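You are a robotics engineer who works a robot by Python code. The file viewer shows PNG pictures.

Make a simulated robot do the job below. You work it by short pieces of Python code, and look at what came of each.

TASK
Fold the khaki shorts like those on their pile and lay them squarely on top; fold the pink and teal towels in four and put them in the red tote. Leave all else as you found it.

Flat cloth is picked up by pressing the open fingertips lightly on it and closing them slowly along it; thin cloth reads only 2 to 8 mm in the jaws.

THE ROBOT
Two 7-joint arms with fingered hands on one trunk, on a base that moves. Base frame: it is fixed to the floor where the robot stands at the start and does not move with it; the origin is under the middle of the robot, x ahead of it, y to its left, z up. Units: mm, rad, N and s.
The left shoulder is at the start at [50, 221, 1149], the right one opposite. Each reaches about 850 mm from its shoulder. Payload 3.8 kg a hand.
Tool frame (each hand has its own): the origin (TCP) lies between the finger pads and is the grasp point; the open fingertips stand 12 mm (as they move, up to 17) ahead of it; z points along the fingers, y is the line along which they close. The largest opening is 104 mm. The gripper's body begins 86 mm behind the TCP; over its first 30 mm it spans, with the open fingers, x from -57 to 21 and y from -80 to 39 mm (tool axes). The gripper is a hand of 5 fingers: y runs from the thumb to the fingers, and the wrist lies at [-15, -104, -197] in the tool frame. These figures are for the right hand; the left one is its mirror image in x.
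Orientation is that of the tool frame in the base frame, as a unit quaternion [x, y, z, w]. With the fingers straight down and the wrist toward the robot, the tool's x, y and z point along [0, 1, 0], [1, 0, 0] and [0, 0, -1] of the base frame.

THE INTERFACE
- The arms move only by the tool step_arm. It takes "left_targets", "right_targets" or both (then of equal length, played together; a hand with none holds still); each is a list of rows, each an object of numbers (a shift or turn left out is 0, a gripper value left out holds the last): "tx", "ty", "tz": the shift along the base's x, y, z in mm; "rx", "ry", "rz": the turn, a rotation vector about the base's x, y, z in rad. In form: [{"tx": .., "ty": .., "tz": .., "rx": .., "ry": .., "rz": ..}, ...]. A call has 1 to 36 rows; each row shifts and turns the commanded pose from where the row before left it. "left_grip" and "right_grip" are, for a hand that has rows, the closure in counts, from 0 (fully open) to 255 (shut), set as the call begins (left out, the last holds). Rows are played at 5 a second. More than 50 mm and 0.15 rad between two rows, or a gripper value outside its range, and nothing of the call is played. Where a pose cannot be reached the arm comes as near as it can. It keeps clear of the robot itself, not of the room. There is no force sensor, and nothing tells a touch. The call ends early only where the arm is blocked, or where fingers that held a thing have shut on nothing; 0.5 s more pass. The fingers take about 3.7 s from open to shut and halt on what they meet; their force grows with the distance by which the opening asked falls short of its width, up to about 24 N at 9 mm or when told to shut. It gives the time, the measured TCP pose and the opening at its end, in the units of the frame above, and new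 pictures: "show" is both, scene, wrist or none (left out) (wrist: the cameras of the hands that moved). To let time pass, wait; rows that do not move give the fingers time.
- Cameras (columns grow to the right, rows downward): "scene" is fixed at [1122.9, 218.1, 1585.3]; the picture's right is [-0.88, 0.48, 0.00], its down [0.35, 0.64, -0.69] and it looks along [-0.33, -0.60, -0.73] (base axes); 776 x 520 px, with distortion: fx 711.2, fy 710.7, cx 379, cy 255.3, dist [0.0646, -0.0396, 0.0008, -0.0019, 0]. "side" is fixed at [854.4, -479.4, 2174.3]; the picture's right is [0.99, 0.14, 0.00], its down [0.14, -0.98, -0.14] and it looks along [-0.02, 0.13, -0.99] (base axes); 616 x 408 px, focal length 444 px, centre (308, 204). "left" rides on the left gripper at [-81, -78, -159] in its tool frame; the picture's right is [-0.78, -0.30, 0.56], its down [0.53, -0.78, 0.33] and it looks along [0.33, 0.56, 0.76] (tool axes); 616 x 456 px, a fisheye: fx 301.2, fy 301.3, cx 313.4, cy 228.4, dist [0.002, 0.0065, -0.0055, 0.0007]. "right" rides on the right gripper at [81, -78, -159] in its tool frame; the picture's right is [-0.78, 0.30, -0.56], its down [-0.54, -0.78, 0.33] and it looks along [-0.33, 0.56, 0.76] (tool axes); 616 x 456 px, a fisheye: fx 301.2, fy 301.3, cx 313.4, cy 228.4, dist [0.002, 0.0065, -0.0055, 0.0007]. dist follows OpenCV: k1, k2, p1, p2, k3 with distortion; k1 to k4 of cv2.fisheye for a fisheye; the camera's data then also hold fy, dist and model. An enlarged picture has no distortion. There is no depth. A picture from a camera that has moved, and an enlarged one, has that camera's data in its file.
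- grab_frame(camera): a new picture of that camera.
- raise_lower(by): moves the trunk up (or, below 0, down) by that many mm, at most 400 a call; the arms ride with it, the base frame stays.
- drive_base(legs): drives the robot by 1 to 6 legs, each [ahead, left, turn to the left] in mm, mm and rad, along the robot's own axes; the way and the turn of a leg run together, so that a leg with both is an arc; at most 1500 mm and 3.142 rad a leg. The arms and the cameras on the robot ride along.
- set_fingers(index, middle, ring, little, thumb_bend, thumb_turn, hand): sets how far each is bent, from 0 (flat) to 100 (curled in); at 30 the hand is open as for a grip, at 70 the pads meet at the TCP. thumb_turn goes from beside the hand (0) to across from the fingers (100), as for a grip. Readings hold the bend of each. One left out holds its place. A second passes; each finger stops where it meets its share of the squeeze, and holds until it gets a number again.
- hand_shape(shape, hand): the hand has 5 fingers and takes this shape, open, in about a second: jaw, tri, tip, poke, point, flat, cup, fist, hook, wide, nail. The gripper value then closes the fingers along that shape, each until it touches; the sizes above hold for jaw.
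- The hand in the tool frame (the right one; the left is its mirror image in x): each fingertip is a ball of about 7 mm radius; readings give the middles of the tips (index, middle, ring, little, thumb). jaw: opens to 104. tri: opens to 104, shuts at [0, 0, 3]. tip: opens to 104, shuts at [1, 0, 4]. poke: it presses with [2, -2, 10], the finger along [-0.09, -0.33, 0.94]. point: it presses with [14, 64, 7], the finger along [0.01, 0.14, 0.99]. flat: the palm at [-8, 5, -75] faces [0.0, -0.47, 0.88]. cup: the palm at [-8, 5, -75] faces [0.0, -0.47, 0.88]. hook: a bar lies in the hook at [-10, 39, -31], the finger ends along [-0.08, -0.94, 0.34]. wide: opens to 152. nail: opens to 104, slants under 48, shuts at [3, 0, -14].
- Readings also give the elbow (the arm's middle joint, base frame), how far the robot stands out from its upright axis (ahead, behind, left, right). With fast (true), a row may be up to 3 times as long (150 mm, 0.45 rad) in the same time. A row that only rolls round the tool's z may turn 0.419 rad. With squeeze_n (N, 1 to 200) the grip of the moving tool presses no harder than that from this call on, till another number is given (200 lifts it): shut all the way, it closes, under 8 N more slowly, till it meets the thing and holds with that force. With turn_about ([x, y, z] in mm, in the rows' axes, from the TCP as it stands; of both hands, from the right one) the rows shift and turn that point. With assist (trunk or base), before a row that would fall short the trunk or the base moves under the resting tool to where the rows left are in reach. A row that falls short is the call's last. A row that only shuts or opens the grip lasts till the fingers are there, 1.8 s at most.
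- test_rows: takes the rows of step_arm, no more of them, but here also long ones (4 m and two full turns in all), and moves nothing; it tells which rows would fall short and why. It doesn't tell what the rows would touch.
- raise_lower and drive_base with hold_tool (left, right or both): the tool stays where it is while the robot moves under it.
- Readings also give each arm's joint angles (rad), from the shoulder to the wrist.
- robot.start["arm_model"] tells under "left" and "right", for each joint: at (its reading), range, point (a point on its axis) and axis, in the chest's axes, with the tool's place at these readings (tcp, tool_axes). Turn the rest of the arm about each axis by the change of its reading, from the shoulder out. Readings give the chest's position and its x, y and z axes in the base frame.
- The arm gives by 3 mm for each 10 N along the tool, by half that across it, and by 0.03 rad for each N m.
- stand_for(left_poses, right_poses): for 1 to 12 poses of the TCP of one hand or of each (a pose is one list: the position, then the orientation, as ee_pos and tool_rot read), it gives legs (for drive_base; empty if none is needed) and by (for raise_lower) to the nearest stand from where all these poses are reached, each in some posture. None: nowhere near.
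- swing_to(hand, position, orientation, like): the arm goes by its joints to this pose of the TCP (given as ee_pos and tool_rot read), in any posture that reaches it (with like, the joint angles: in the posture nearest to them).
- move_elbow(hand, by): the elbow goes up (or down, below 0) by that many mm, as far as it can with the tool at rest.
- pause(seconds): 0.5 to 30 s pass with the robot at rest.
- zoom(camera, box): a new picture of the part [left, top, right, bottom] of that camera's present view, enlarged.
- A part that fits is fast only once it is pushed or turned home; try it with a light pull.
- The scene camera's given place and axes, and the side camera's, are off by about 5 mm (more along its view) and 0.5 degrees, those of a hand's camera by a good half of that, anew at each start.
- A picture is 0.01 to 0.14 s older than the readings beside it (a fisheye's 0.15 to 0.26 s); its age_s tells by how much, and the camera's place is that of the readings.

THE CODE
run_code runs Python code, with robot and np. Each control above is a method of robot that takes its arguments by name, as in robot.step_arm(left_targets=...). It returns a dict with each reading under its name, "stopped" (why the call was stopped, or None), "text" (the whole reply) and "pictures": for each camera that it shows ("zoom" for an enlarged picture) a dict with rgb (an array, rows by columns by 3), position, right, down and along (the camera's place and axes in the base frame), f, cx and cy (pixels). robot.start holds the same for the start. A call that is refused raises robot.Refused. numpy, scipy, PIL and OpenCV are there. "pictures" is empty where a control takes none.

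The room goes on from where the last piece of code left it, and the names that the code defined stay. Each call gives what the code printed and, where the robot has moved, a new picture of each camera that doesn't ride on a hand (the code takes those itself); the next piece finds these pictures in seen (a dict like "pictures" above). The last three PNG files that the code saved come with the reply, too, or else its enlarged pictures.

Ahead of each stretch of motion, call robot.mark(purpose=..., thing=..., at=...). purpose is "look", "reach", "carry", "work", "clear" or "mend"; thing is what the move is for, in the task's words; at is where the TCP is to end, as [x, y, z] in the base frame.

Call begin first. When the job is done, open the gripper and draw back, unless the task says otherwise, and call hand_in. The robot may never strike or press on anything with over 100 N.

Request:
begin()

```text
The code runs in /workdir/runs/start0.
time: 0.0
left_ee_pos: [579.8, 92.3, 1021.0]
left_tool_rot: [0.708, 0.707, 0.002, -0.001]
left_grip_width: 103.7
left_shape: jaw
left_bend: [30.0, 30.0, 30.0, 30.0, 30.0, 97.0]
left_fingertips: [[-5.8, 57.7, 3.1], [10.4, 58.8, 4.1], [28.2, 59.8, 0.1], [43.2, 57.4, -19.1], [0.5, -59.1, 2.3]]
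left_joint angles: [1.316, 0.503, -0.881, 1.744, 0.717, -1.702, 0.853]
left_elbow: [303.2, 341.9, 1064.1]
right_ee_pos: [505.2, -350.7, 1032.0]
right_tool_rot: [0.71, 0.705, -0.004, 0.0]
right_grip_width: 103.7
right_shape: jaw
right_bend: [30.0, 30.0, 30.0, 30.0, 30.0, 97.0]
right_fingertips: [[5.4, 58.1, 2.9], [-11.1, 58.9, 4.4], [-28.5, 59.2, 0.8], [-43.3, 57.1, -18.9], [0.1, -58.2, 1.8]]
right_joint angles: [-0.031, 1.957, 0.225, 1.991, 1.569, -0.904, 0.627]
right_elbow: [97.8, -489.1, 1258.2]
trunk travel left (down, up): [-227.0, 230.0]
robot x, y, heading: [1.1, -1.6, 0.004]
stands out: [660.0, 320.0, 420.0, 570.0]
chest position: [10.4, -0.0, 1154.1]
chest axes: [[0.9903, 0.0, -0.139], [0.0, 1.0, 0.0001], [0.139, -0.0001, 0.9903]]
at 0 s; pictures: scene, side
```

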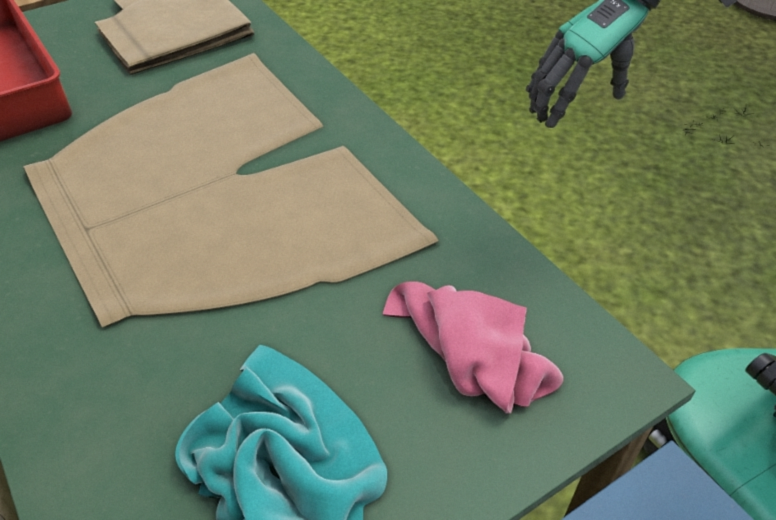

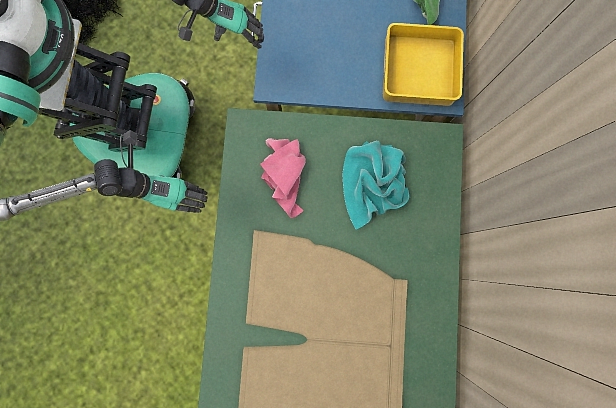

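```python
import json
print(robot.start.keys())
for k,v in robot.start.items():
    if k not in('pictures','text'): print(k, v)
for c,p in robot.start['pictures'].items():
    print(c,{k:(v if k!='rgb' else v.shape) for k,v in p.items()})
from PIL import Image
for c in ['left','right']:
    r=robot.grab_frame(camera=c)
    p=r['pictures'][c]
    print(c,{k:(v if k!='rgb' else v.shape) for k,v in p.items()})
    Image.fromarray(p['rgb']).save(c+'.png')
```

```text
dict_keys(['stopped', 'text', 'time', 'left_ee_pos', 'left_tool_rot', 'left_grip_width', 'left_shape', 'left_bend', 'left_fingertips', 'left_joint angles', 'left_elbow', 'right_ee_pos', 'right_tool_rot', 'right_grip_width', 'right_shape', 'right_bend', 'right_fingertips', 'right_joint angles', 'right_elbow', 'trunk travel left (down, up)', 'robot x, y, heading', 'stands out', 'chest position', 'chest axes', 'pictures', 'arm_model'])
stopped None
time 0.0
left_ee_pos [579.8, 92.3, 1021.0]
left_tool_rot [0.708, 0.707, 0.002, -0.001]
left_grip_width 103.7
left_shape jaw
left_bend [30.0, 30.0, 30.0, 30.0, 30.0, 97.0]
left_fingertips [[-5.8, 57.7, 3.1], [10.4, 58.8, 4.1], [28.2, 59.8, 0.1], [43.2, 57.4, -19.1], [0.5, -59.1, 2.3]]
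left_joint angles [1.316, 0.503, -0.881, 1.744, 0.717, -1.702, 0.853]
left_elbow [303.2, 341.9, 1064.1]
right_ee_pos [505.2, -350.7, 1032.0]
right_tool_rot [0.71, 0.705, -0.004, 0.0]
right_grip_width 103.7
right_shape jaw
right_bend [30.0, 30.0, 30.0, 30.0, 30.0, 97.0]
right_fingertips [[5.4, 58.1, 2.9], [-11.1, 58.9, 4.4], [-28.5, 59.2, 0.8], [-43.3, 57.1, -18.9], [0.1, -58.2, 1.8]]
right_joint angles [-0.031, 1.957, 0.225, 1.991, 1.569, -0.904, 0.627]
right_elbow [97.8, -489.1, 1258.2]
trunk travel left (down, up) [-227.0, 230.0]
robot x, y, heading [1.1, -1.6, 0.004]
stands out [660.0, 320.0, 420.0, 570.0]
chest position [10.4, -0.0, 1154.1]
chest axes [[0.9903, 0.0, -0.139], [0.0, 1.0, 0.0001], [0.139, -0.0001, 0.9903]]
arm_model {'left': {'at': [1.31563, 0.50283, -0.88191, 1.74306, 0.7182, -1.701, 0.85259], 'range': [[-1.15192, 2.96706], [-0.40143, 2.56563], [-2.56563, 2.56563], [0.03491, 2.51327], [-2.86234, 2.86234], [-2.00713, 2.00713], [-3.00197, 3.00197]], 'point': [[39.7, 152.2, 0.2], [39.7, 221.2, 0.2], [114.0, 263.4, -19.2], [302.7, 341.9, -48.9], [368.6, 273.9, 5.2], [450.5, 106.9, 128.2], [489.4, 107.0, 89.4]], 'axis': [[0.0, -1.0, 0.0001], [0.2522, 0.0001, 0.9677], [-0.8479, -0.4819, 0.221], [0.1018, -0.5571, -0.8242], [-0.3672, 0.749, -0.5516], [-0.5318, -0.6556, -0.5362], [-0.709, -0.0017, 0.7052]], 'slides': [False, False, False, False, False, False, False], 'tcp': [581.8, 92.4, -52.3], 'tool_axes': [[0.0011, 1.0, 0.0035], [0.9899, -0.0016, 0.1418], [0.1418, 0.0033, -0.9899]]}, 'right': {'at': [-0.03229, 1.95651, 0.22497, 1.9916, 1.56888, -0.9046, 0.62692], 'range': [[-1.15192, 2.96706], [-0.40143, 2.56563], [-2.56563, 2.56563], [0.03491, 2.51327], [-2.86234, 2.86234], [-2.00713, 2.00713], [-3.00197, 3.00197]], 'point': [[39.7, -152.0, 0.2], [39.7, -221.0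, 0.2], [40.7, -302.2, 33.2], [72.2, -489.1, 115.2], [177.8, -465.4, 128.2], [376.4, -363.9, 129.6], [415.1, -364.3, 90.5]], 'axis': [[0.0, -1.0, 0.0001], [-0.9995, 0.0, 0.032], [0.012, -0.9265, 0.376], [-0.194, 0.3667, 0.9099], [0.8905, 0.455, 0.0065], [0.4112, -0.8108, 0.4166], [0.7034, -0.0084, -0.7107]], 'slides': [False, False, False, False, False, False, False], 'tcp': [506.5, -350.7, -51.9], 'tool_axes': [[0.007, 1.0, -0.0049], [0.991, -0.0063, 0.1341], [0.134, -0.0058, -0.991]]}}
scene {'position': array([1122.9,  218.1, 1585.3]), 'right': array([-0.8773,  0.4799,  0.    ]), 'down': array([ 0.3494,  0.6387, -0.6856]), 'along': array([-0.329 , -0.6015, -0.728 ]), 'f': 711.2, 'cx': 379.0, 'cy': 255.3, 'fy': 710.7, 'dist': array([ 0.0646, -0.0396,  0.0008, -0.0019,  0.    ]), 'model': 'radial', 'age_s': 0.039, 'rgb': (520, 776, 3)}
right {'position': array([ 428.8, -268.7, 1191. ]), 'right': array([ 0.2958, -0.7742,  0.5596]), 'down': array([-0.7819, -0.5328, -0.3238]), 'along': array([ 0.5489, -0.3418, -0.7629]), 'f': 301.2, 'cx': 313.4, 'cy': 228.4, 'fy': 301.3, 'dist': array([ 0.002 ,  0.0065, -0.0055,  0.0007]), 'model': 'fisheye', 'age_s': 0.243, 'rgb': (456, 616, 3)}
left {'position': array([ 500.9,   10.5, 1179.8]), 'right': array([-0.2957, -0.7743, -0.5594]), 'down': array([-0.7762,  0.5361, -0.3318]), 'along': array([ 0.5568,  0.3361, -0.7596]), 'f': 301.2, 'cx': 313.4, 'cy': 228.4, 'fy': 301.3, 'dist': array([ 0.002 ,  0.0065, -0.0055,  0.0007]), 'model': 'fisheye', 'age_s': 0.2, 'rgb': (456, 616, 3)}
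side {'position': array([ 854.4, -479.4, 2174.3]), 'right': array([0.9898, 0.1427, 0.    ]), 'down': array([ 0.1413, -0.9806, -0.1358]), 'along': array([-0.0194,  0.1344, -0.9907]), 'f': 444.4, 'cx': 308.0, 'cy': 204.0, 'age_s': 0.019, 'rgb': (408, 616, 3)}
left {'position': array([ 500.9,   10.5, 1179.8]), 'right': array([-0.2957, -0.7743, -0.5594]), 'down': array([-0.7762,  0.5361, -0.3318]), 'along': array([ 0.5568,  0.3361, -0.7596]), 'f': 301.2, 'cx': 313.4, 'cy': 228.4, 'fy': 301.3, 'dist': array([ 0.002 ,  0.0065, -0.0055,  0.0007]), 'model': 'fisheye', 'age_s': 0.2, 'rgb': (456, 616, 3)}
right {'position': array([ 428.8, -268.7, 1191. ]), 'right': array([ 0.2958, -0.7742,  0.5596]), 'down': array([-0.7819, -0.5328, -0.3238]), 'along': array([ 0.5489, -0.3418, -0.7629]), 'f': 301.2, 'cx': 313.4, 'cy': 228.4, 'fy': 301.3, 'dist': array([ 0.002 ,  0.0065, -0.0055,  0.0007]), 'model': 'fisheye', 'age_s': 0.243, 'rgb': (456, 616, 3)}
at 0 s; pictures: left.png, right.png
```

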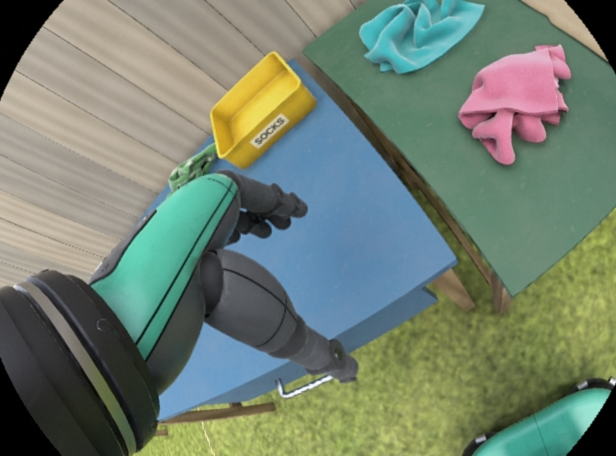

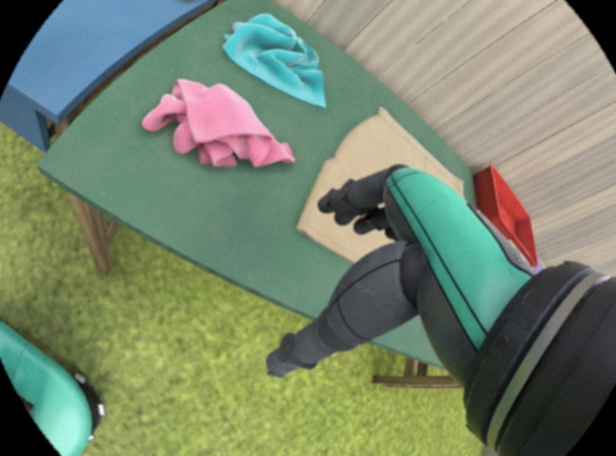

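```python
r=robot.zoom(camera='scene',box=[70,0,290,110]); z=r['pictures']['zoom']; print({k:(v if k!='rgb' else v.shape) for k,v in z.items()})
Image.fromarray(z['rgb']).save('z1.png'); zpile=z
r=robot.zoom(camera='scene',box=[0,0,460,340]); z=r['pictures']['zoom']; print({k:(v if k!='rgb' else v.shape) for k,v in z.items()})
Image.fromarray(z['rgb']).save('z2.png')
r=robot.zoom(camera='side',box=[190,100,480,408]); z=r['pictures']['zoom']; print({k:(v if k!='rgb' else v.shape) for k,v in z.items()})
Image.fromarray(z['rgb']).save('z3.png')
```

```text
{'position': array([1122.9,  218.1, 1585.3]), 'right': array([-0.8773,  0.4799,  0.    ]), 'down': array([ 0.3494,  0.6387, -0.6856]), 'along': array([-0.329 , -0.6015, -0.728 ]), 'f': 2549.7, 'cx': 1091.5, 'cy': 951.2, 'age_s': 0.039, 'rgb': (519, 776, 3)}
{'position': array([1122.9,  218.1, 1585.3]), 'right': array([-0.8773,  0.4799,  0.    ]), 'down': array([ 0.3494,  0.6387, -0.6856]), 'along': array([-0.329 , -0.6015, -0.728 ]), 'f': 1092.0, 'cx': 608.5, 'cy': 389.5, 'age_s': 0.039, 'rgb': (519, 776, 3)}
{'position': array([ 854.4, -479.4, 2174.3]), 'right': array([0.9898, 0.1427, 0.    ]), 'down': array([ 0.1413, -0.9806, -0.1358]), 'along': array([-0.0194,  0.1344, -0.9907]), 'f': 588.7, 'cx': 272.2, 'cy': 137.8, 'age_s': 0.019, 'rgb': (408, 616, 3)}
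at 0 s; pictures: z1.png, z2.png, z3.png
```

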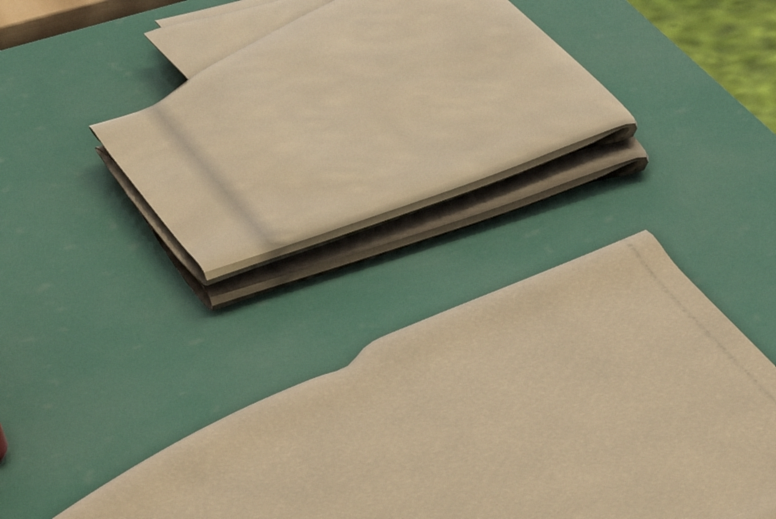

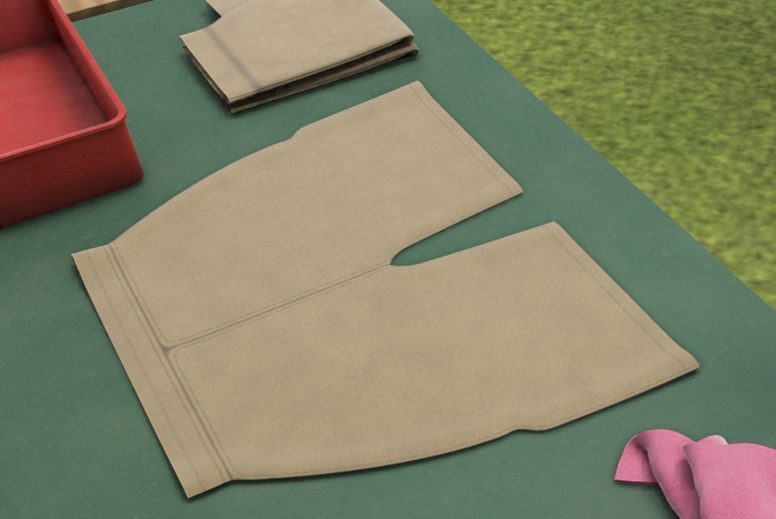

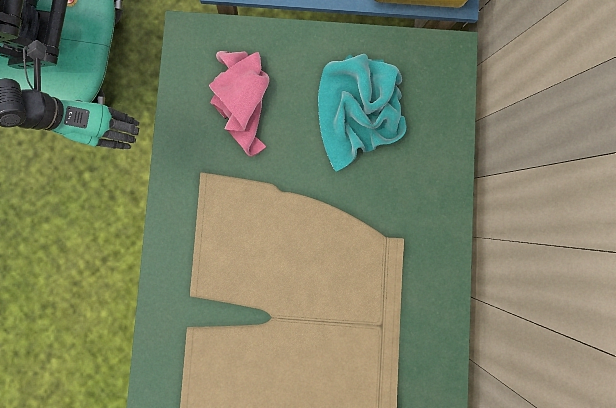

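```python
import cv2
from scipy.spatial.transform import Rotation as Rot
def Rm(p): return np.array([p['right'],p['down'],p['along']],float)
def Kof(p): return np.array([[p['f'],0,p['cx']],[0,p.get('fy',p['f']),p['cy']],[0,0,1.]])
def ray(p,uv):
    uv=np.array(uv,float).reshape(-1,1,2)
    K=Kof(p)
    if p.get('model')=='fisheye':
        x=(uv[:,0,0]-K[0,2])/K[0,0]; y=(uv[:,0,1]-K[1,2])/K[1,1]
        rd=np.hypot(x,y); th=rd.copy(); k=p['dist']
        for _ in range(10): th=rd/(1+k[0]*th**2+k[1]*th**4+k[2]*th**6+k[3]*th**8)
        s=np.sin(th)/np.maximum(rd,1e-9)
        d=np.c_[x*s,y*s,np.cos(th)]
    else:
        n=cv2.undistortPoints(uv,K,np.array(p['dist']) if 'dist' in p else None).reshape(-1,2)
        d=np.c_[n,np.ones(len(n))]
    d=d@Rm(p); return d/np.linalg.norm(d,axis=1,keepdims=True)
def proj(p,X):
    X=np.array(X,float).reshape(-1,3); c=(X-p['position'])@Rm(p).T; K=Kof(p)
    if p.get('model')=='fisheye':
        r=np.hypot(c[:,0],c[:,1]); th=np.arctan2(r,c[:,2]); k=p['dist']
        td=th*(1+k[0]*th**2+k[1]*th**4+k[2]*th**6+k[3]*th**8); s=td/np.maximum(r,1e-9)
        x=c[:,0]*s;y=c[:,1]*s
    else:
        x=c[:,0]/c[:,2];y=c[:,1]/c[:,2]
        if 'dist' in p:
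            k1,k2,p1,p2,k3=p['dist']; r2=np.minimum(x*x+y*y,1.0); f=1+k1*r2+k2*r2**2+k3*r2**3
            x,y=x*f+2*p1*x*y+p2*(r2+2*x*x), y*f+p1*(r2+2*y*y)+2*p2*x*y
    return np.c_[K[0,0]*x+K[0,2],K[1,1]*y+K[1,2]]
def onz(p,uv,z):
    d=ray(p,uv); t=(z-p['position'][2])/d[:,2]; return p['position']+d*t[:,None]
def tri(obs):
    A=np.zeros((3,3));b=np.zeros(3)
    for p,uv in obs:
        d=ray(p,uv)[0];M=np.eye(3)-np.outer(d,d);A+=M;b+=M@p['position']
    X=np.linalg.solve(A,b)
    return X,[np.round(proj(p,X)[0]-uv,1) for p,uv in obs]
def ortho(p,z,xr,yr,s=1.0,grid=50,name=None):
    # picture: up = +x, left = +y
    xs=np.arange(xr[1],xr[0],-1/s); ys=np.arange(yr[1],yr[0],-1/s)
    Y,X=np.meshgrid(ys,xs); P=np.c_[X.ravel(),Y.ravel(),np.full(X.size,z)]
    uv=proj(p,P).astype(np.float32).reshape(X.shape+(2,))
    im=cv2.remap(np.ascontiguousarray(p['rgb']),uv[...,0],uv[...,1],cv2.INTER_CUBIC)
    if grid:
        ov=im.copy()
        for x in range(int(np.ceil(xr[0]/grid)*grid),int(xr[1]),grid):
            r=int((xr[1]-x)*s); cv2.line(ov,(0,r),(im.shape[1],r),(255,255,255),1)
        for y in range(int(np.ceil(yr[0]/grid)*grid),int(yr[1]),grid):
            c=int((yr[1]-y)*s); cv2.line(ov,(c,0),(c,im.shape[0]),(255,255,255),1)
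        im=cv2.addWeighted(ov,.25,im,.75,0)
        st=grid*(2 if s*grid<45 else 1)
        for x in range(int(np.ceil(xr[0]/st)*st),int(xr[1]),st):
            cv2.putText(im,str(x),(2,int((xr[1]-x)*s)-2),0,.4,(255,255,0),1)
        for y in range(int(np.ceil(yr[0]/st)*st),int(yr[1]),st):
            cv2.putText(im,str(y),(int((yr[1]-y)*s)+2,12),0,.4,(255,255,0),1)
    if name: Image.fromarray(im).save(name)
    return im
S=robot.start['pictures']; sc,sd,L0,R0=S['scene'],S['side'],S['left'],S['right']
np.set_printoptions(precision=1,suppress=True)
for n,o in dict(tablecorner=[(sc,(694,391)),(sd,(228,109)),(L0,(513,295)),(R0,(38,165))],
 hemL=[(sc,(438,240)),(sd,(254,230)),(R0,(297,229))],
 waistL=[(sc,(102,327)),(sd,(407,280)),(R0,(381,107))],
 crotch=[(sc,(237,172)),(sd,(307,340))],
 inL=[(sc,(344,146)),(sd,(246,323))],
 inR=[(sc,(323,125)),(sd,(243,347))],
 teal=[(sc,(261,345)),(sd,(357,229)),(R0,(326,107)),(L0,(485,5))]).items():
    print(n,*tri(o)); 
    if len(o)>2: print('   fixed only',*tri(o[:2]))
```

```text
tablecorner [534.2 -29.9 804.6] [array([-1.6, -0.6]), array([1.1, 1.4]), array([0.6, 0. ]), array([-4.7, -0.6])]
   fixed only [531.5 -27.4 804.9] [array([ 1.5, -0.1]), array([0.4, 0.4])]
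hemL [ 678.2 -403.5  817.8] [array([ 1.5, -2. ]), array([0.4, 1.8]), array([-3.3, -2.1])]
   fixed only [ 679.1 -399.9  817.8] [array([ 2.3, -0.3]), array([0.9, 0.7])]
waistL [1160.4 -486.6  815.9] [array([ 2.3, -4.7]), array([1.2, 1.9]), array([-3.3, -1.4])]
   fixed only [1161.2 -482.2  811.9] [array([ 3.3, -0.4]), array([1.3, 0.4])]
crotch [ 886.6 -699.4  813.5] [array([ 2.3, -0.2]), array([1.1, 0.6])]
inL [ 699.  -676.8  813.7] [array([ 1.9, -0.2]), array([0.9, 0.6])]
inR [ 703.4 -746.9  814.7] [array([ 3. , -0.3]), array([1.5, 0.9])]
teal [ 987.7 -355.8  813.8] [array([ 0.3, -3.4]), array([-0.2,  1.9]), array([-2.7, -0.9]), array([-1.7,  0.1])]
   fixed only [ 988.8 -350.4  813.8] [array([ 1. , -0.1]), array([0.4, 0.2])]
at 0 s; pictures: none, as the robot has not moved
```

```python
a=ortho(sc,812,(450,1400),(-1500,50),0.8,name='o1.png')
b=ortho(sd,812,(450,1400),(-1500,50),0.8,name='o2.png')
c=ortho(R0,812,(450,1400),(-1500,50),0.8,name='o3.png')
```

```text
at 0 s; pictures: o1.png, o2.png, o3.png
```

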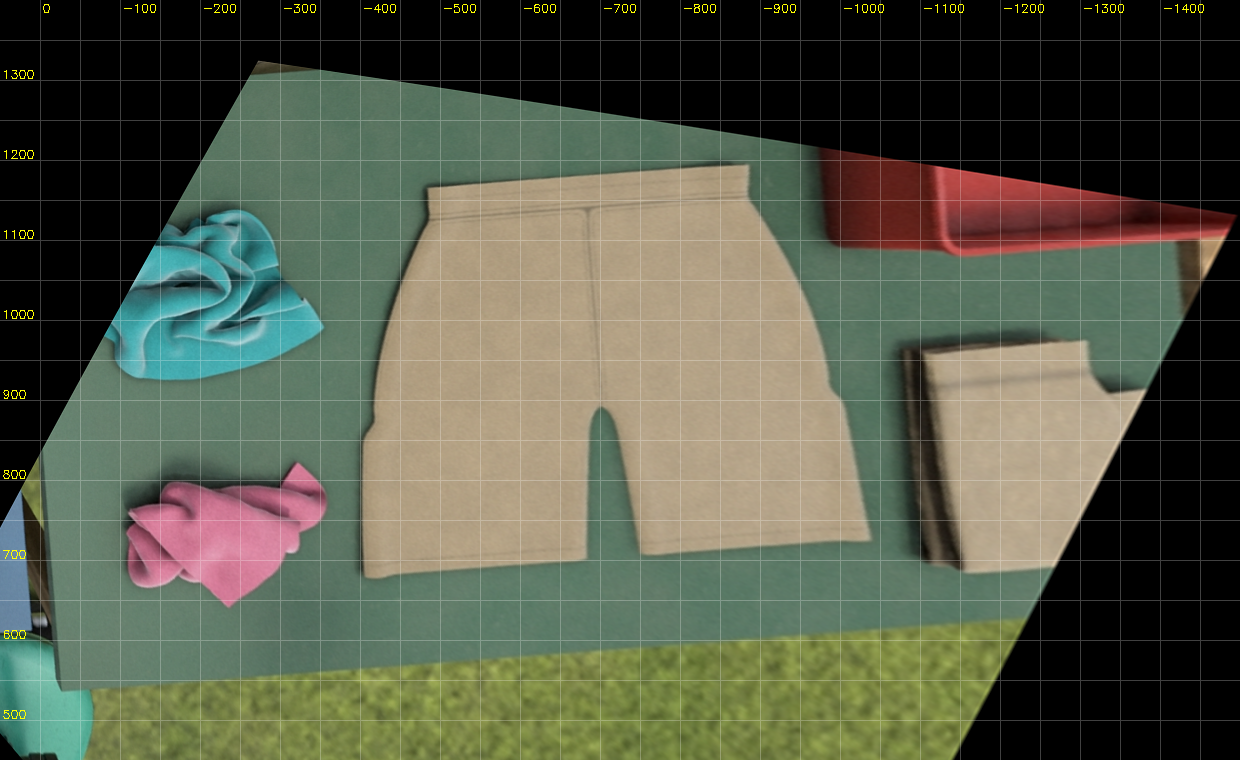

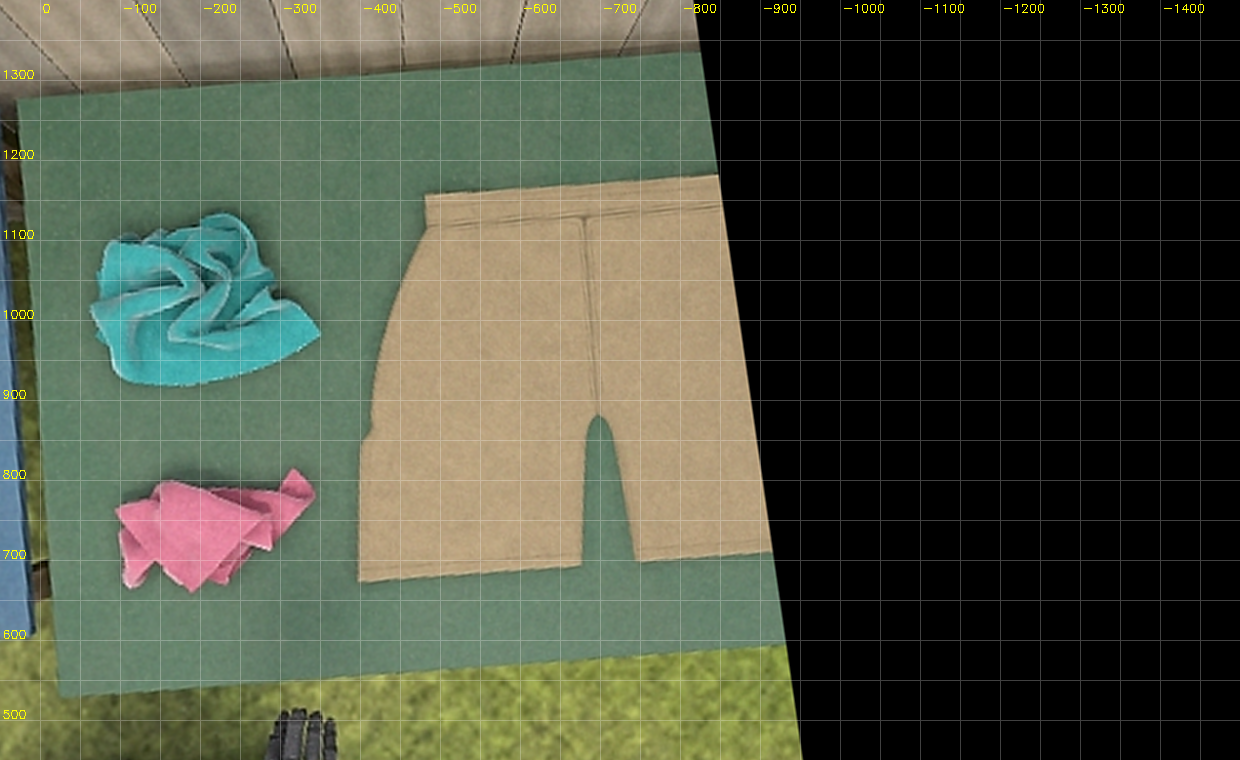

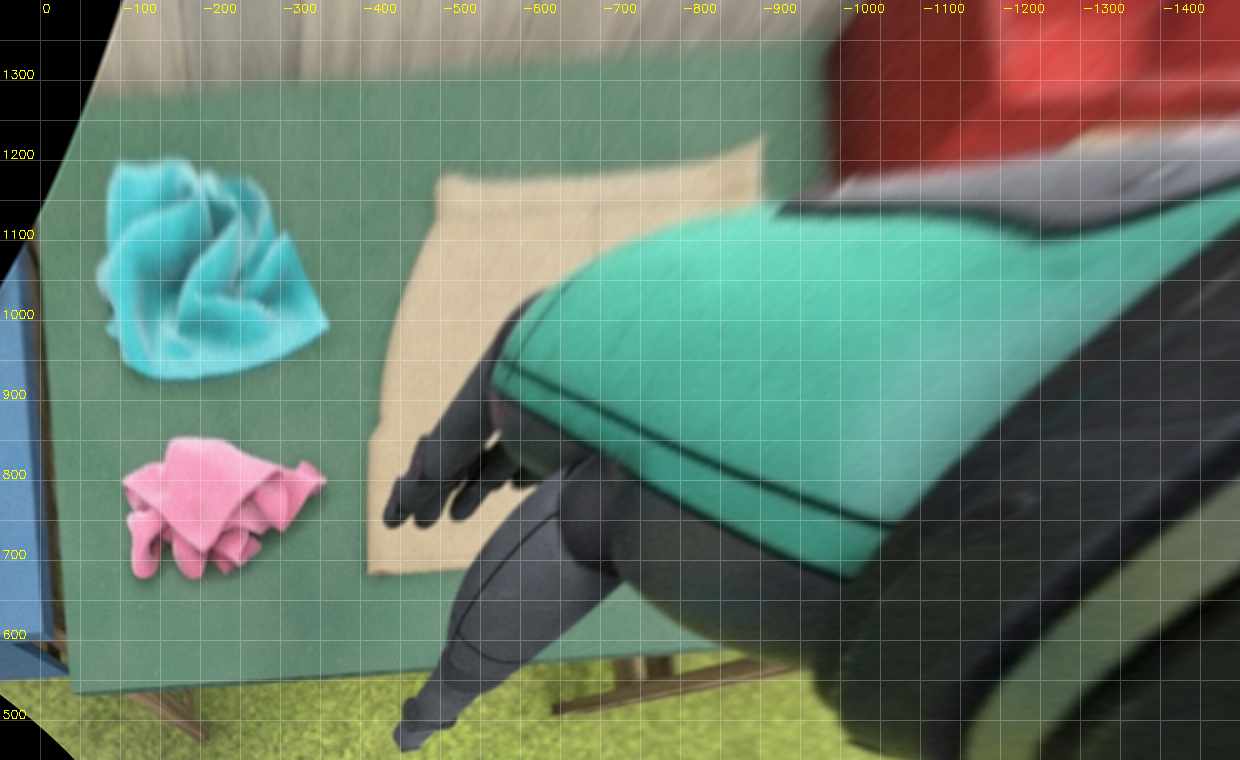

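```python
r=robot.zoom(camera='side',box=[0,0,300,230]); zr=r['pictures']['zoom']; Image.fromarray(zr['rgb']).save('z1.png')
r=robot.zoom(camera='right',box=[330,290,520,440]); z=r['pictures']['zoom']; Image.fromarray(z['rgb']).save('z2.png'); zr2=z
r=robot.zoom(camera='right',box=[440,140,580,290]); z=r['pictures']['zoom']; Image.fromarray(z['rgb']).save('z3.png'); zr3=z
print(onz(R0,[(375,378),(455,385),(410,372),(108,272)],0))
print(onz(L0,[(507,310),(470,307)],0))
print(tri([(sd,(189,130)),(sc,(668,410))]))
for zz in (150,250,350,600,800): print(zz,onz(sd,[(189,130),(150,100),(137,125)],zz))
```

```text
[[  700.9 -1453.7     0. ]
 [  847.1 -2307.6     0. ]
 [  812.  -1739.      0. ]
 [  589.    -83.6     0. ]]
[[571.  -67.9   0. ]
 [654.9  49.9   0. ]]
(array([384. , -77. , 580.6]), [array([8.5, 7.8]), array([27.1, -3.4])])
150 [[210.4  63.2 150. ]
 [  0.8 181.7 150. ]
 [-36.5  52.2 150. ]]
250 [[242.2  36.4 250. ]
 [ 42.9 149.  250. ]
 [  7.5  25.9 250. ]]
350 [[274.    9.6 350. ]
 [ 85.1 116.4 350. ]
 [ 51.5  -0.4 350. ]]
600 [[353.6 -57.4 600. ]
 [190.5  34.7 600. ]
 [161.6 -66.  600. ]]
800 [[ 417.2 -111.   800. ]
 [ 274.9  -30.6  800. ]
 [ 249.6 -118.5  800. ]]
at 0 s; pictures: z1.png, z2.png, z3.png
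```

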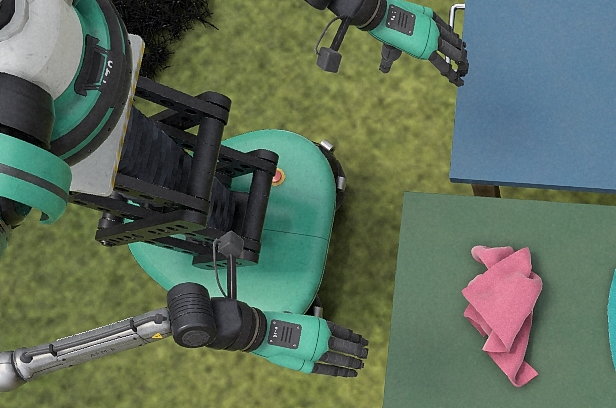

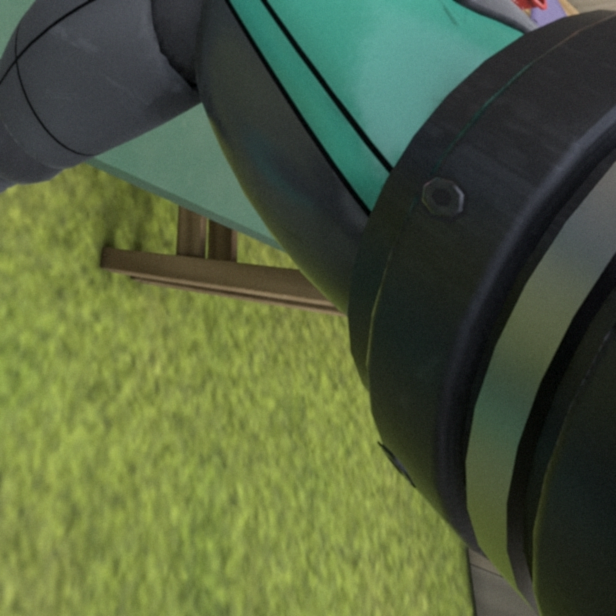

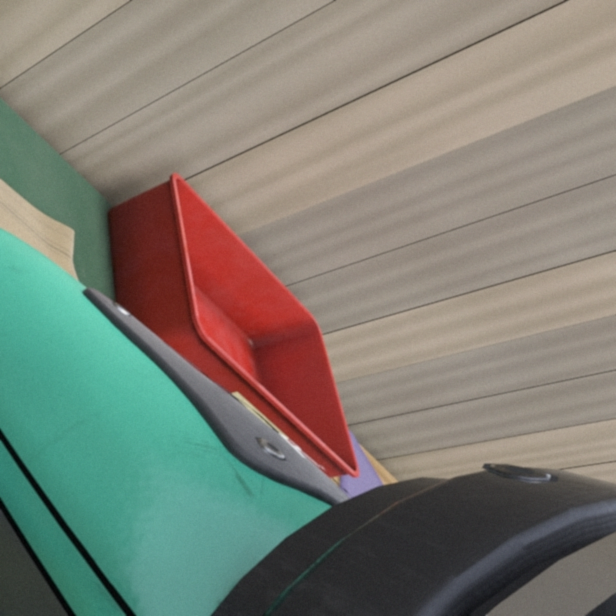

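```python
def ony(p,uv,y):
    d=ray(p,uv); t=(y-p['position'][1])/d[:,1]; return p['position']+d*t[:,None]
print(ony(zr,[(205,160),(218,162),(256,206),(266,208),(329,237),(133,110),(120,215),(100,75)],-1))
qd=[0.7071,0.7071,0,0]
for lp,rp in [([1165,-480,815],[690,-410,815]),([1180,-690,815],None),([1150,-880,815],None)]:
    print(robot.stand_for(left_poses=[lp+qd])['text'])
print(robot.stand_for(left_poses=[[1165,-480,815]+qd,[1185,-880,815]+qd],right_poses=[[690,-410,815]+qd,[725,-1030,815]+qd])['text'])
print(robot.stand_for(right_poses=[[1165,-480,815]+qd,[1185,-880,815]+qd],left_poses=[[690,-410,815]+qd,[725,-1030,815]+qd])['text'])
```

```text
[[ 138.9   -1.   761.6]
 [ 163.2   -1.   760.6]
 [ 139.7   -1.   502.1]
 [ 160.4   -1.   497.4]
 [ 253.1   -1.   322.6]
 [ 105.7   -1.   958.9]
 [-304.2   -1.   249.4]
 [ 118.6   -1.  1077.2]]
legs: [[450.0, -375.0, 0.0], [0.0, 0.0, -0.524]]
by: -100.0
legs: [[450.0, -600.0, 0.0], [0.0, 0.0, -0.524]]
by: -100.0
legs: [[525.0, -825.0, 0.0]]
by: -100.0
legs: None
by: None
legs: None
by: None
at 0 s; pictures: scene, side
```

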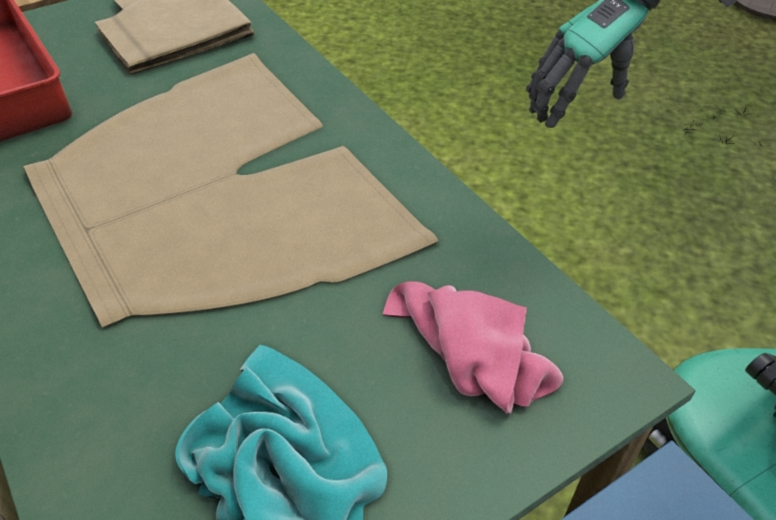

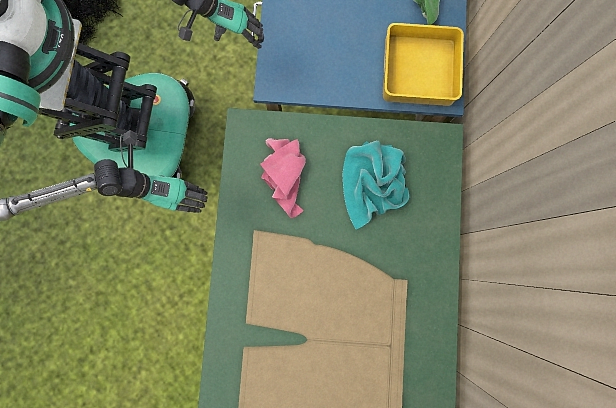

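```python
from scipy.optimize import least_squares
AM=robot.start['arm_model']
def rodr(a,t):
    x,y,z=a; K=np.array([[0,-z,y],[z,0,-x],[-y,x,0]]); return np.eye(3)+np.sin(t)*K+(1-np.cos(t))*K@K
MOD={h:dict(at=np.array(AM[h]['at']),rng=np.array(AM[h]['range']),pt=np.array(AM[h]['point']),ax=np.array(AM[h]['axis'])/np.linalg.norm(AM[h]['axis'],axis=1,keepdims=True),tcp=np.array(AM[h]['tcp']),R=Rot.from_matrix(np.array(AM[h]['tool_axes']).T).as_matrix()) for h in('left','right')}
def fk(h,q):
    m=MOD[h];R=np.eye(3);t=np.zeros(3);P=[];A=[]
    for i in range(7):
        P.append(R@m['pt'][i]+t);A.append(R@m['ax'][i])
        Ri=rodr(m['ax'][i],q[i]-m['at'][i]); t=t+R@(m['pt'][i]-Ri@m['pt'][i]); R=R@Ri
    return R@m['tcp']+t,R@m['R'],np.array(P),np.array(A)
def ik(h,p,R,q0,it=60):
    m=MOD[h];q=np.array(q0,float);lo=m['rng'][:,0]+.03;hi=m['rng'][:,1]-.03; mid=(lo+hi)/2
    for k in range(it):
        x,Rx,P,A=fk(h,q)
        e=np.r_[(p-x)/300,Rot.from_matrix(R@Rx.T).as_rotvec()]
        if np.linalg.norm(e)<1e-3 and k>2:break
        J=np.r_[np.cross(A,x-P).T/300,A.T]
        free=np.ones(7)
        for _ in range(2):
            Jf=J*free; Ji=Jf.T@np.linalg.inv(Jf@Jf.T+0.003*np.eye(6)); dq=Ji@e
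            g=-0.3*((q-mid)/(hi-lo)*2)**5*free
            if k<it-15: dq=dq+(np.eye(7)-Ji@Jf)@g
            bad=((q+dq>hi)&(q>=hi-1e-6))|((q+dq<lo)&(q<=lo+1e-6))
            if not bad.any():break
            free[bad]=0
        dq*=min(1,.3/max(abs(dq).max(),1e-9)); q=np.clip(q+dq,lo,hi)
    x,Rx,P,A=fk(h,q)
    return q,np.linalg.norm(p-x),np.linalg.norm(Rot.from_matrix(R@Rx.T).as_rotvec()),P
RD=np.array([[0,1,0],[1,0,0],[0,0,-1.]]).T
def Rz(a):return rodr((0,0,1),a)
def Ry(a):return rodr((0,1,0),a)
def Rx(a):return rodr((1,0,0),a)
def ori(yaw,pitch=0,roll=0):
    # degrees; yaw: direction thumb->fingers; pitch>0: fingers point forward (along yaw); roll>0: fingers point to the left
    return Rz(np.radians(yaw))@Ry(-np.radians(pitch))@Rx(np.radians(roll))@RD
def chest(bx,by,hd,dz=0,bow=0.139,cx=9.3):
    return np.array([bx,by,0])+Rz(hd)@np.array([cx,0,1154.1+dz]),Rz(hd)@Ry(bow)
def pathik(h,poses,ch,q0=None):
    q=MOD[h]['at'] if q0 is None else q0;out=[]
    for p,R in poses:
        q,ep,er,P=ik(h,ch[1].T@(np.array(p,float)-ch[0]),ch[1].T@R,q)
        out.append((q,ep,er,P@ch[1].T+ch[0]))
    return out
def show(out):
    for q,ep,er,P in out: print(np.array2string(q,precision=2),round(ep),round(er,2),'elb',P[3].round(),'wr',P[5].round())
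print(onz(sc,[(755,8),(738,2),(775,16)],0))
# shorts' corners
sp=dict(hemL=((438,240),(254,230)),waistL=((102,327),(407,280)),inL=((344,146),(246,323)),inR=((323,125),(243,347)),crotch=((237,172),(307,340)),hemR=((254,53),None),waistR=((24,166),None),seamtop=((88,228),(390,346)))
for k,(a,b) in sp.items(): print(k,onz(sc,a,813)[0],None if b is None else onz(sd,b,813)[0])
TH=np.radians(4.15)
def edge_x(y): return 533+(-28-y)*np.tan(TH)
for hd in (-20,-35,-50):
  for by in (-550,-650,-750):
    bx=edge_x(by)-215
    ch=chest(bx,by,np.radians(hd+4))
    Lp=[([1135+26*s,-510-350*s,825+170*np.sin(np.pi*s)],ori(4+hd*0.5-20*s)) for s in np.linspace(0,1,7)]
    Rp=[([712+42*s,-430-575*s,825+270*np.sin(np.pi*s)],ori(4+hd+50-50*s)) for s in np.linspace(0,1,7)]
    print(hd,by,'L',[round(o[1]) for o in pathik('left',Lp,ch)],'R',[round(o[1]) for o in pathik('right',Rp,ch)])
```

```text
[[-1788.4 -1615.6     0. ]
 [-1766.3 -1691.5     0. ]
 [-1807.1 -1523.      0. ]]
hemL [ 679.7 -405.   813. ] [ 675.3 -398.   813. ]
waistL [1165.2 -482.7  813. ] [1156.8 -481.4  813. ]
inL [ 701.7 -678.8  813. ] [ 695.8 -675.7  813. ]
inR [ 707.6 -750.8  813. ] [ 698.2 -745.3  813. ]
crotch [ 890.  -701.5  813. ] [ 882.9 -698.3  813. ]
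hemR [  725.5 -1033.8   813. ] None
waistR [1193.1 -882.4  813. ] None
seamtop [1136.6 -684.1  813. ] [1128.7 -680.3  813. ]
-20 -550 L [0, 0, 4, 33, 63, 102, 160] R [167, 126, 0, 0, 0, 0, 0]
-20 -650 L [0, 0, 0, 0, 14, 45, 95] R [241, 171, 86, 11, 0, 0, 0]
-20 -750 L [0, 0, 0, 0, 0, 0, 40] R [323, 212, 179, 86, 30, 0, 0]
-35 -550 L [0, 0, 0, 0, 5, 41, 97] R [229, 165, 88, 31, 0, 0, 0]
-35 -650 L [0, 0, 0, 0, 0, 0, 33] R [309, 253, 168, 96, 41, 0, 3]
-35 -750 L [0, 0, 0, 0, 0, 0, 0] R [397, 329, 236, 166, 105, 45, 42]
-50 -550 L [0, 0, 0, 0, 0, 0, 37] R [300, 227, 174, 128, 90, 46, 78]
-50 -650 L [0, 0, 0, 0, 0, 0, 0] R [392, 323, 215, 147, 138, 76, 92]
-50 -750 L [0, 0, 0, 0, 0, 0, 0] R [491, 397, 284, 232, 196, 120, 121]
at 0 s; pictures: none, as the robot has not moved
```

```python
print(onz(zr,[(217,92),(232,97),(207,228),(192,228)],761), onz(zr,[(275,150),(257,263)],500))
def clear_need(rel):  # distance axis -> table edge that the linkage needs
    return 165*np.cos(rel)+115*abs(np.sin(rel))
rng=np.random.default_rng(0)
def ikbest(h,p,R,ch,n=3):
    best=None
    m=MOD[h]
    seeds=[MOD['left']['at']*np.array([1,1,1,1,1,1,1]) if h=='left' else MOD['right']['at'],np.array([0.8,0.8,-0.5 if h=='left' else -0.5,1.2,0.9,-1.2,0.7])]
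    for q0 in seeds[:n]:
        o=pathik(h,[(p,R)],ch,q0)[0]
        c=o[1]+300*o[2]
        if best is None or c<best[0]:best=(c,o)
        if c<2:break
    return best
# same joint conventions for both arms?
for q in ([0.8,0.8,-0.5,1.2,0.9,-1.2,0.7],[0,0,0,0.04,0,0,0]):
    for h in MOD: x,R,P,A=fk(h,np.array(q)); print(h,x,P[3],P[5],np.round(R,2).tolist())
import time
t=time.time()
for hd in (0,-10,-20,-30):
  for by in (-300,-380,-460,-540):
    bx=edge_x(by)-clear_need(np.radians(hd))-30
    ch=chest(bx,by,np.radians(hd+4))
    print(hd,by,round(bx),'L',[round(ikbest('left',[1135,-510,825],ori(y,0,r),ch)[0]) for y,r in((0,0),(-25,0),(-50,20),(-60,35))],'R',[round(ikbest('right',[712,-430,825],ori(y),ch)[0]) for y in (0,30,60,90)])
print(time.time()-t)
```

```text
[[ 134.   135.   761. ]
 [ 164.1  129.2  761. ]
 [ 168.7 -129.6  761. ]
 [ 141.2 -133.5  761. ]] [[ 155.9  132.7  500. ]
 [ 165.8 -126.8  500. ]]
left [ 638.1  392.4 -282.6] [ 211.1  420.8 -130. ] [537.3 427.3 -86. ] [[-0.51, 0.86, 0.02], [0.8, 0.48, -0.37], [-0.33, -0.17, -0.93]]
right [ 638.1 -392.2 -282.7] [ 211.1 -420.6 -130. ] [ 537.3 -427.1  -86.1] [[0.51, 0.86, 0.02], [0.8, -0.48, 0.37], [0.33, -0.17, -0.93]]
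left [  26.6  206.1 -842.3] [  69.3  221.2 -291.8] [  53.   221.2 -620.7] [[-0.0, 0.82, -0.57], [1.0, 0.0, -0.0], [-0.0, -0.57, -0.82]]
right [  26.5 -206.  -842.3] [  69.3 -221.  -291.8] [  52.9 -221.  -620.7] [[-0.0, 0.82, -0.57], [1.0, 0.0, -0.0], [0.0, -0.57, -0.82]]
0 -300 358 L [186, 172, 163, 143] R [27, 18, 0, 0]
0 -380 364 L [128, 175, 178, 174] R [0, 0, 0, 0]
0 -460 369 L [105, 84, 71, 42] R [0, 0, 0, 0]
0 -540 375 L [45, 53, 35, 4] R [0, 0, 0, 0]
-10 -300 340 L [158, 145, 135, 137] R [0, 0, 0, 0]
-10 -380 346 L [99, 98, 84, 65] R [0, 0, 0, 2]
-10 -460 352 L [55, 57, 42, 13] R [0, 0, 0, 0]
-10 -540 358 L [19, 26, 6, 0] R [0, 0, 0, 0]
-20 -300 328 L [118, 112, 100, 80] R [0, 0, 0, 0]
-20 -380 334 L [67, 64, 51, 28] R [0, 0, 0, 0]
-20 -460 340 L [22, 24, 7, 0] R [0, 0, 0, 0]
-20 -540 346 L [0, 0, 0, 0] R [0, 0, 0, 0]
-30 -300 322 L [77, 69, 57, 40] R [0, 0, 0, 0]
-30 -380 328 L [28, 24, 9, 0] R [0, 0, 0, 0]
-30 -460 334 L [0, 0, 0, 0] R [0, 0, 0, 0]
-30 -540 340 L [0, 0, 0, 0] R [0, 0, 0, 0]
2.6511826515197754
at 0 s; pictures: none, as the robot has not moved
```

```python
from scipy.spatial.transform import Slerp
ST=dict(robot.start)
def upd(r):
    for k,v in r.items():
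        if k not in('pictures',): ST[k]=v
    return r
def cur(h): return np.array(ST[h+'_ee_pos'],float),Rot.from_quat(ST[h+'_tool_rot']).as_matrix()
def mkrow(a,b):
    d=b[0]-a[0]; w=Rot.from_matrix(b[1]@a[1].T).as_rotvec()
    return dict(tx=float(d[0]),ty=float(d[1]),tz=float(d[2]),rx=float(w[0]),ry=float(w[1]),rz=float(w[2]))
def rows_of(start,poses):
    out=[];a=start
    for p,R in poses:
        b=(np.array(p,float),R); out.append(mkrow(a,b)); a=b
    return out
def emu(poses,base,dz=0):
    bx,by,hd=base; x0,y0,h0=ST['robot x, y, heading']; T=Rz(h0-hd)
    return [(T@(np.array(p,float)-[bx,by,dz])+[x0,y0,0],T@R) for p,R in poses]
def test(L=None,R=None,base=None,dz=0):
    kw={}
    for h,P in(('left',L),('right',R)):
        if P is not None: kw[h+'_targets']=rows_of(cur(h),emu(P,base,dz) if base is not None else P)
    r=robot.test_rows(**kw); return r
def clear_need(rel): return 168*np.cos(rel)+133*abs(np.sin(rel))
for hd,by in((-20,-540),(-25,-500),(-20,-600)):
    bx=edge_x(by)-clear_need(np.radians(hd))-25
    base=(bx,by,np.radians(hd+4))
    for y in (0,40,70):
        r=test(L=[([1100,-500,900],ori(-15)),([1135,-510,825],ori(-15))],R=[([712,-440,900],ori(y)),([712,-430,825],ori(y))],base=base)
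        print(hd,by,round(bx),y,r['text'])
print(r.keys())
```

```text
-20 -540 342 0 right hand would fall short: row 1, 2 (row 1: joint 1, 2 at its end (1 is at the shoulder); short by 215.0 mm and 0.105 rad; another posture of the arm reaches the last pose; with assist the robot looks for a place from which the rows are in reach)
left fingertips at the last pose, as now bent (base frame): [[812.0, 244.0, 823.0], [813.0, 261.0, 822.0], [813.0, 278.0, 826.0], [810.0, 293.0, 845.0], [695.0, 248.0, 823.0]]
right fingertips at the last pose, as now bent (base frame): [[379.0, 229.0, 822.0], [385.0, 213.0, 821.0], [390.0, 197.0, 825.0], [392.0, 182.0, 844.0], [269.0, 191.0, 823.0]]
-20 -540 342 40 right hand would fall short: row 1, 2 (row 1: joint 1, 2 at its end (1 is at the shoulder); short by 168.0 mm and 0.279 rad; another posture of the arm reaches the last pose; with assist the robot looks for a place from which the rows are in reach)
left fingertips at the last pose, as now bent (base frame): [[812.0, 244.0, 823.0], [813.0, 261.0, 822.0], [813.0, 278.0, 826.0], [810.0, 293.0, 845.0], [695.0, 248.0, 823.0]]
right fingertips at the last pose, as now bent (base frame): [[353.0, 259.0, 822.0], [367.0, 250.0, 821.0], [382.0, 241.0, 825.0], [393.0, 231.0, 844.0], [293.0, 158.0, 823.0]]
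-20 -540 342 70 right hand would fall short: row 1, 2 (row 1: joint 1, 2 at its end (1 is at the shoulder); short by 148.0 mm and 0.367 rad; another posture of the arm reaches the last pose; with assist the robot looks for a place from which the rows are in reach)
left fingertips at the last pose, as now bent (base frame): [[812.0, 244.0, 823.0], [813.0, 261.0, 822.0], [813.0, 278.0, 826.0], [810.0, 293.0, 845.0], [695.0, 248.0, 823.0]]
right fingertips at the last pose, as now bent (base frame): [[323.0, 266.0, 822.0], [340.0, 266.0, 821.0], [357.0, 265.0, 825.0], [372.0, 262.0, 844.0], [322.0, 149.0, 823.0]]
-25 -500 334 0 right hand would fall short: row 1, 2 (row 1: joint 1, 2 at its end (1 is at the shoulder); short by 202.0 mm and 0.122 rad; another posture of the arm reaches the last pose; with assist the robot looks for a place from which the rows are in reach)
left fingertips at the last pose, as now bent (base frame): [[809.0, 280.0, 823.0], [809.0, 297.0, 822.0], [808.0, 314.0, 826.0], [803.0, 328.0, 845.0], [692.0, 273.0, 823.0]]
right fingertips at the last pose, as now bent (base frame): [[380.0, 227.0, 822.0], [387.0, 212.0, 821.0], [393.0, 196.0, 825.0], [397.0, 181.0, 844.0], [273.0, 179.0, 823.0]]
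-25 -500 334 40 right hand would fall short: row 1, 2 (row 1: joint 1, 2 at its end (1 is at the shoulder); short by 156.0 mm and 0.279 rad; another posture of the arm reaches the last pose; with assist the robot looks for a place from which the rows are in reach)
left fingertips at the last pose, as now bent (base frame): [[809.0, 280.0, 823.0], [809.0, 297.0, 822.0], [808.0, 314.0, 826.0], [803.0, 328.0, 845.0], [692.0, 273.0, 823.0]]
right fingertips at the last pose, as now bent (base frame): [[351.0, 254.0, 822.0], [366.0, 247.0, 821.0], [381.0, 239.0, 825.0], [393.0, 230.0, 844.0], [300.0, 149.0, 823.0]]
-25 -500 334 70 right hand would fall short: row 1, 2 (row 1: joint 1, 2 at its end (1 is at the shoulder); short by 141.0 mm and 0.384 rad; another posture of the arm reaches the last pose; with assist the robot looks for a place from which the rows are in reach)
left fingertips at the last pose, as now bent (base frame): [[809.0, 280.0, 823.0], [809.0, 297.0, 822.0], [808.0, 314.0, 826.0], [803.0, 328.0, 845.0], [692.0, 273.0, 823.0]]
right fingertips at the last pose, as now bent (base frame): [[321.0, 258.0, 822.0], [338.0, 260.0, 821.0], [355.0, 260.0, 825.0], [370.0, 258.0, 844.0], [329.0, 142.0, 823.0]]
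-20 -600 346 0 right hand would fall short: row 1, 2 (row 1: joint 1, 2 at its end (1 is at the shoulder); short by 275.0 mm and 0.122 rad; another posture of the arm reaches the last pose; with assist the robot looks for a place from which the rows are in reach)
left fingertips at the last pose, as now bent (base frame): [[791.0, 301.0, 823.0], [792.0, 318.0, 822.0], [792.0, 335.0, 826.0], [789.0, 350.0, 845.0], [674.0, 304.0, 823.0]]
right fingertips at the last pose, as now bent (base frame): [[359.0, 286.0, 822.0], [364.0, 270.0, 821.0], [369.0, 254.0, 825.0], [371.0, 239.0, 844.0], [248.0, 247.0, 823.0]]
-20 -600 346 40 right hand would fall short: row 1, 2 (row 1: joint 1, 2 at its end (1 is at the shoulder); short by 232.0 mm and 0.349 rad; another posture of the arm reaches the last pose; with assist the robot looks for a place from which the rows are in reach)
left fingertips at the last pose, as now bent (base frame): [[791.0, 301.0, 823.0], [792.0, 318.0, 822.0], [792.0, 335.0, 826.0], [789.0, 350.0, 845.0], [674.0, 304.0, 823.0]]
right fingertips at the last pose, as now bent (base frame): [[332.0, 315.0, 822.0], [346.0, 307.0, 821.0], [361.0, 297.0, 825.0], [372.0, 287.0, 844.0], [272.0, 215.0, 823.0]]
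-20 -600 346 70 right hand would fall short: row 1, 2 (row 1: joint 1, 2 at its end (1 is at the shoulder); short by 209.0 mm and 0.489 rad; another posture of the arm reaches the last pose; with assist the robot looks for a place from which the rows are in reach)
left fingertips at the last pose, as now bent (base frame): [[791.0, 301.0, 823.0], [792.0, 318.0, 822.0], [792.0, 335.0, 826.0], [789.0, 350.0, 845.0], [674.0, 304.0, 823.0]]
right fingertips at the last pose, as now bent (base frame): [[302.0, 322.0, 822.0], [319.0, 322.0, 821.0], [336.0, 321.0, 825.0], [351.0, 318.0, 844.0], [301.0, 205.0, 823.0]]
dict_keys(['stopped', 'text', 'right hand would fall short', 'left fingertips at the last pose, as now bent (base frame)', 'right fingertips at the last pose, as now bent (base frame)', 'pictures'])
at 0 s; pictures: scene, side
```

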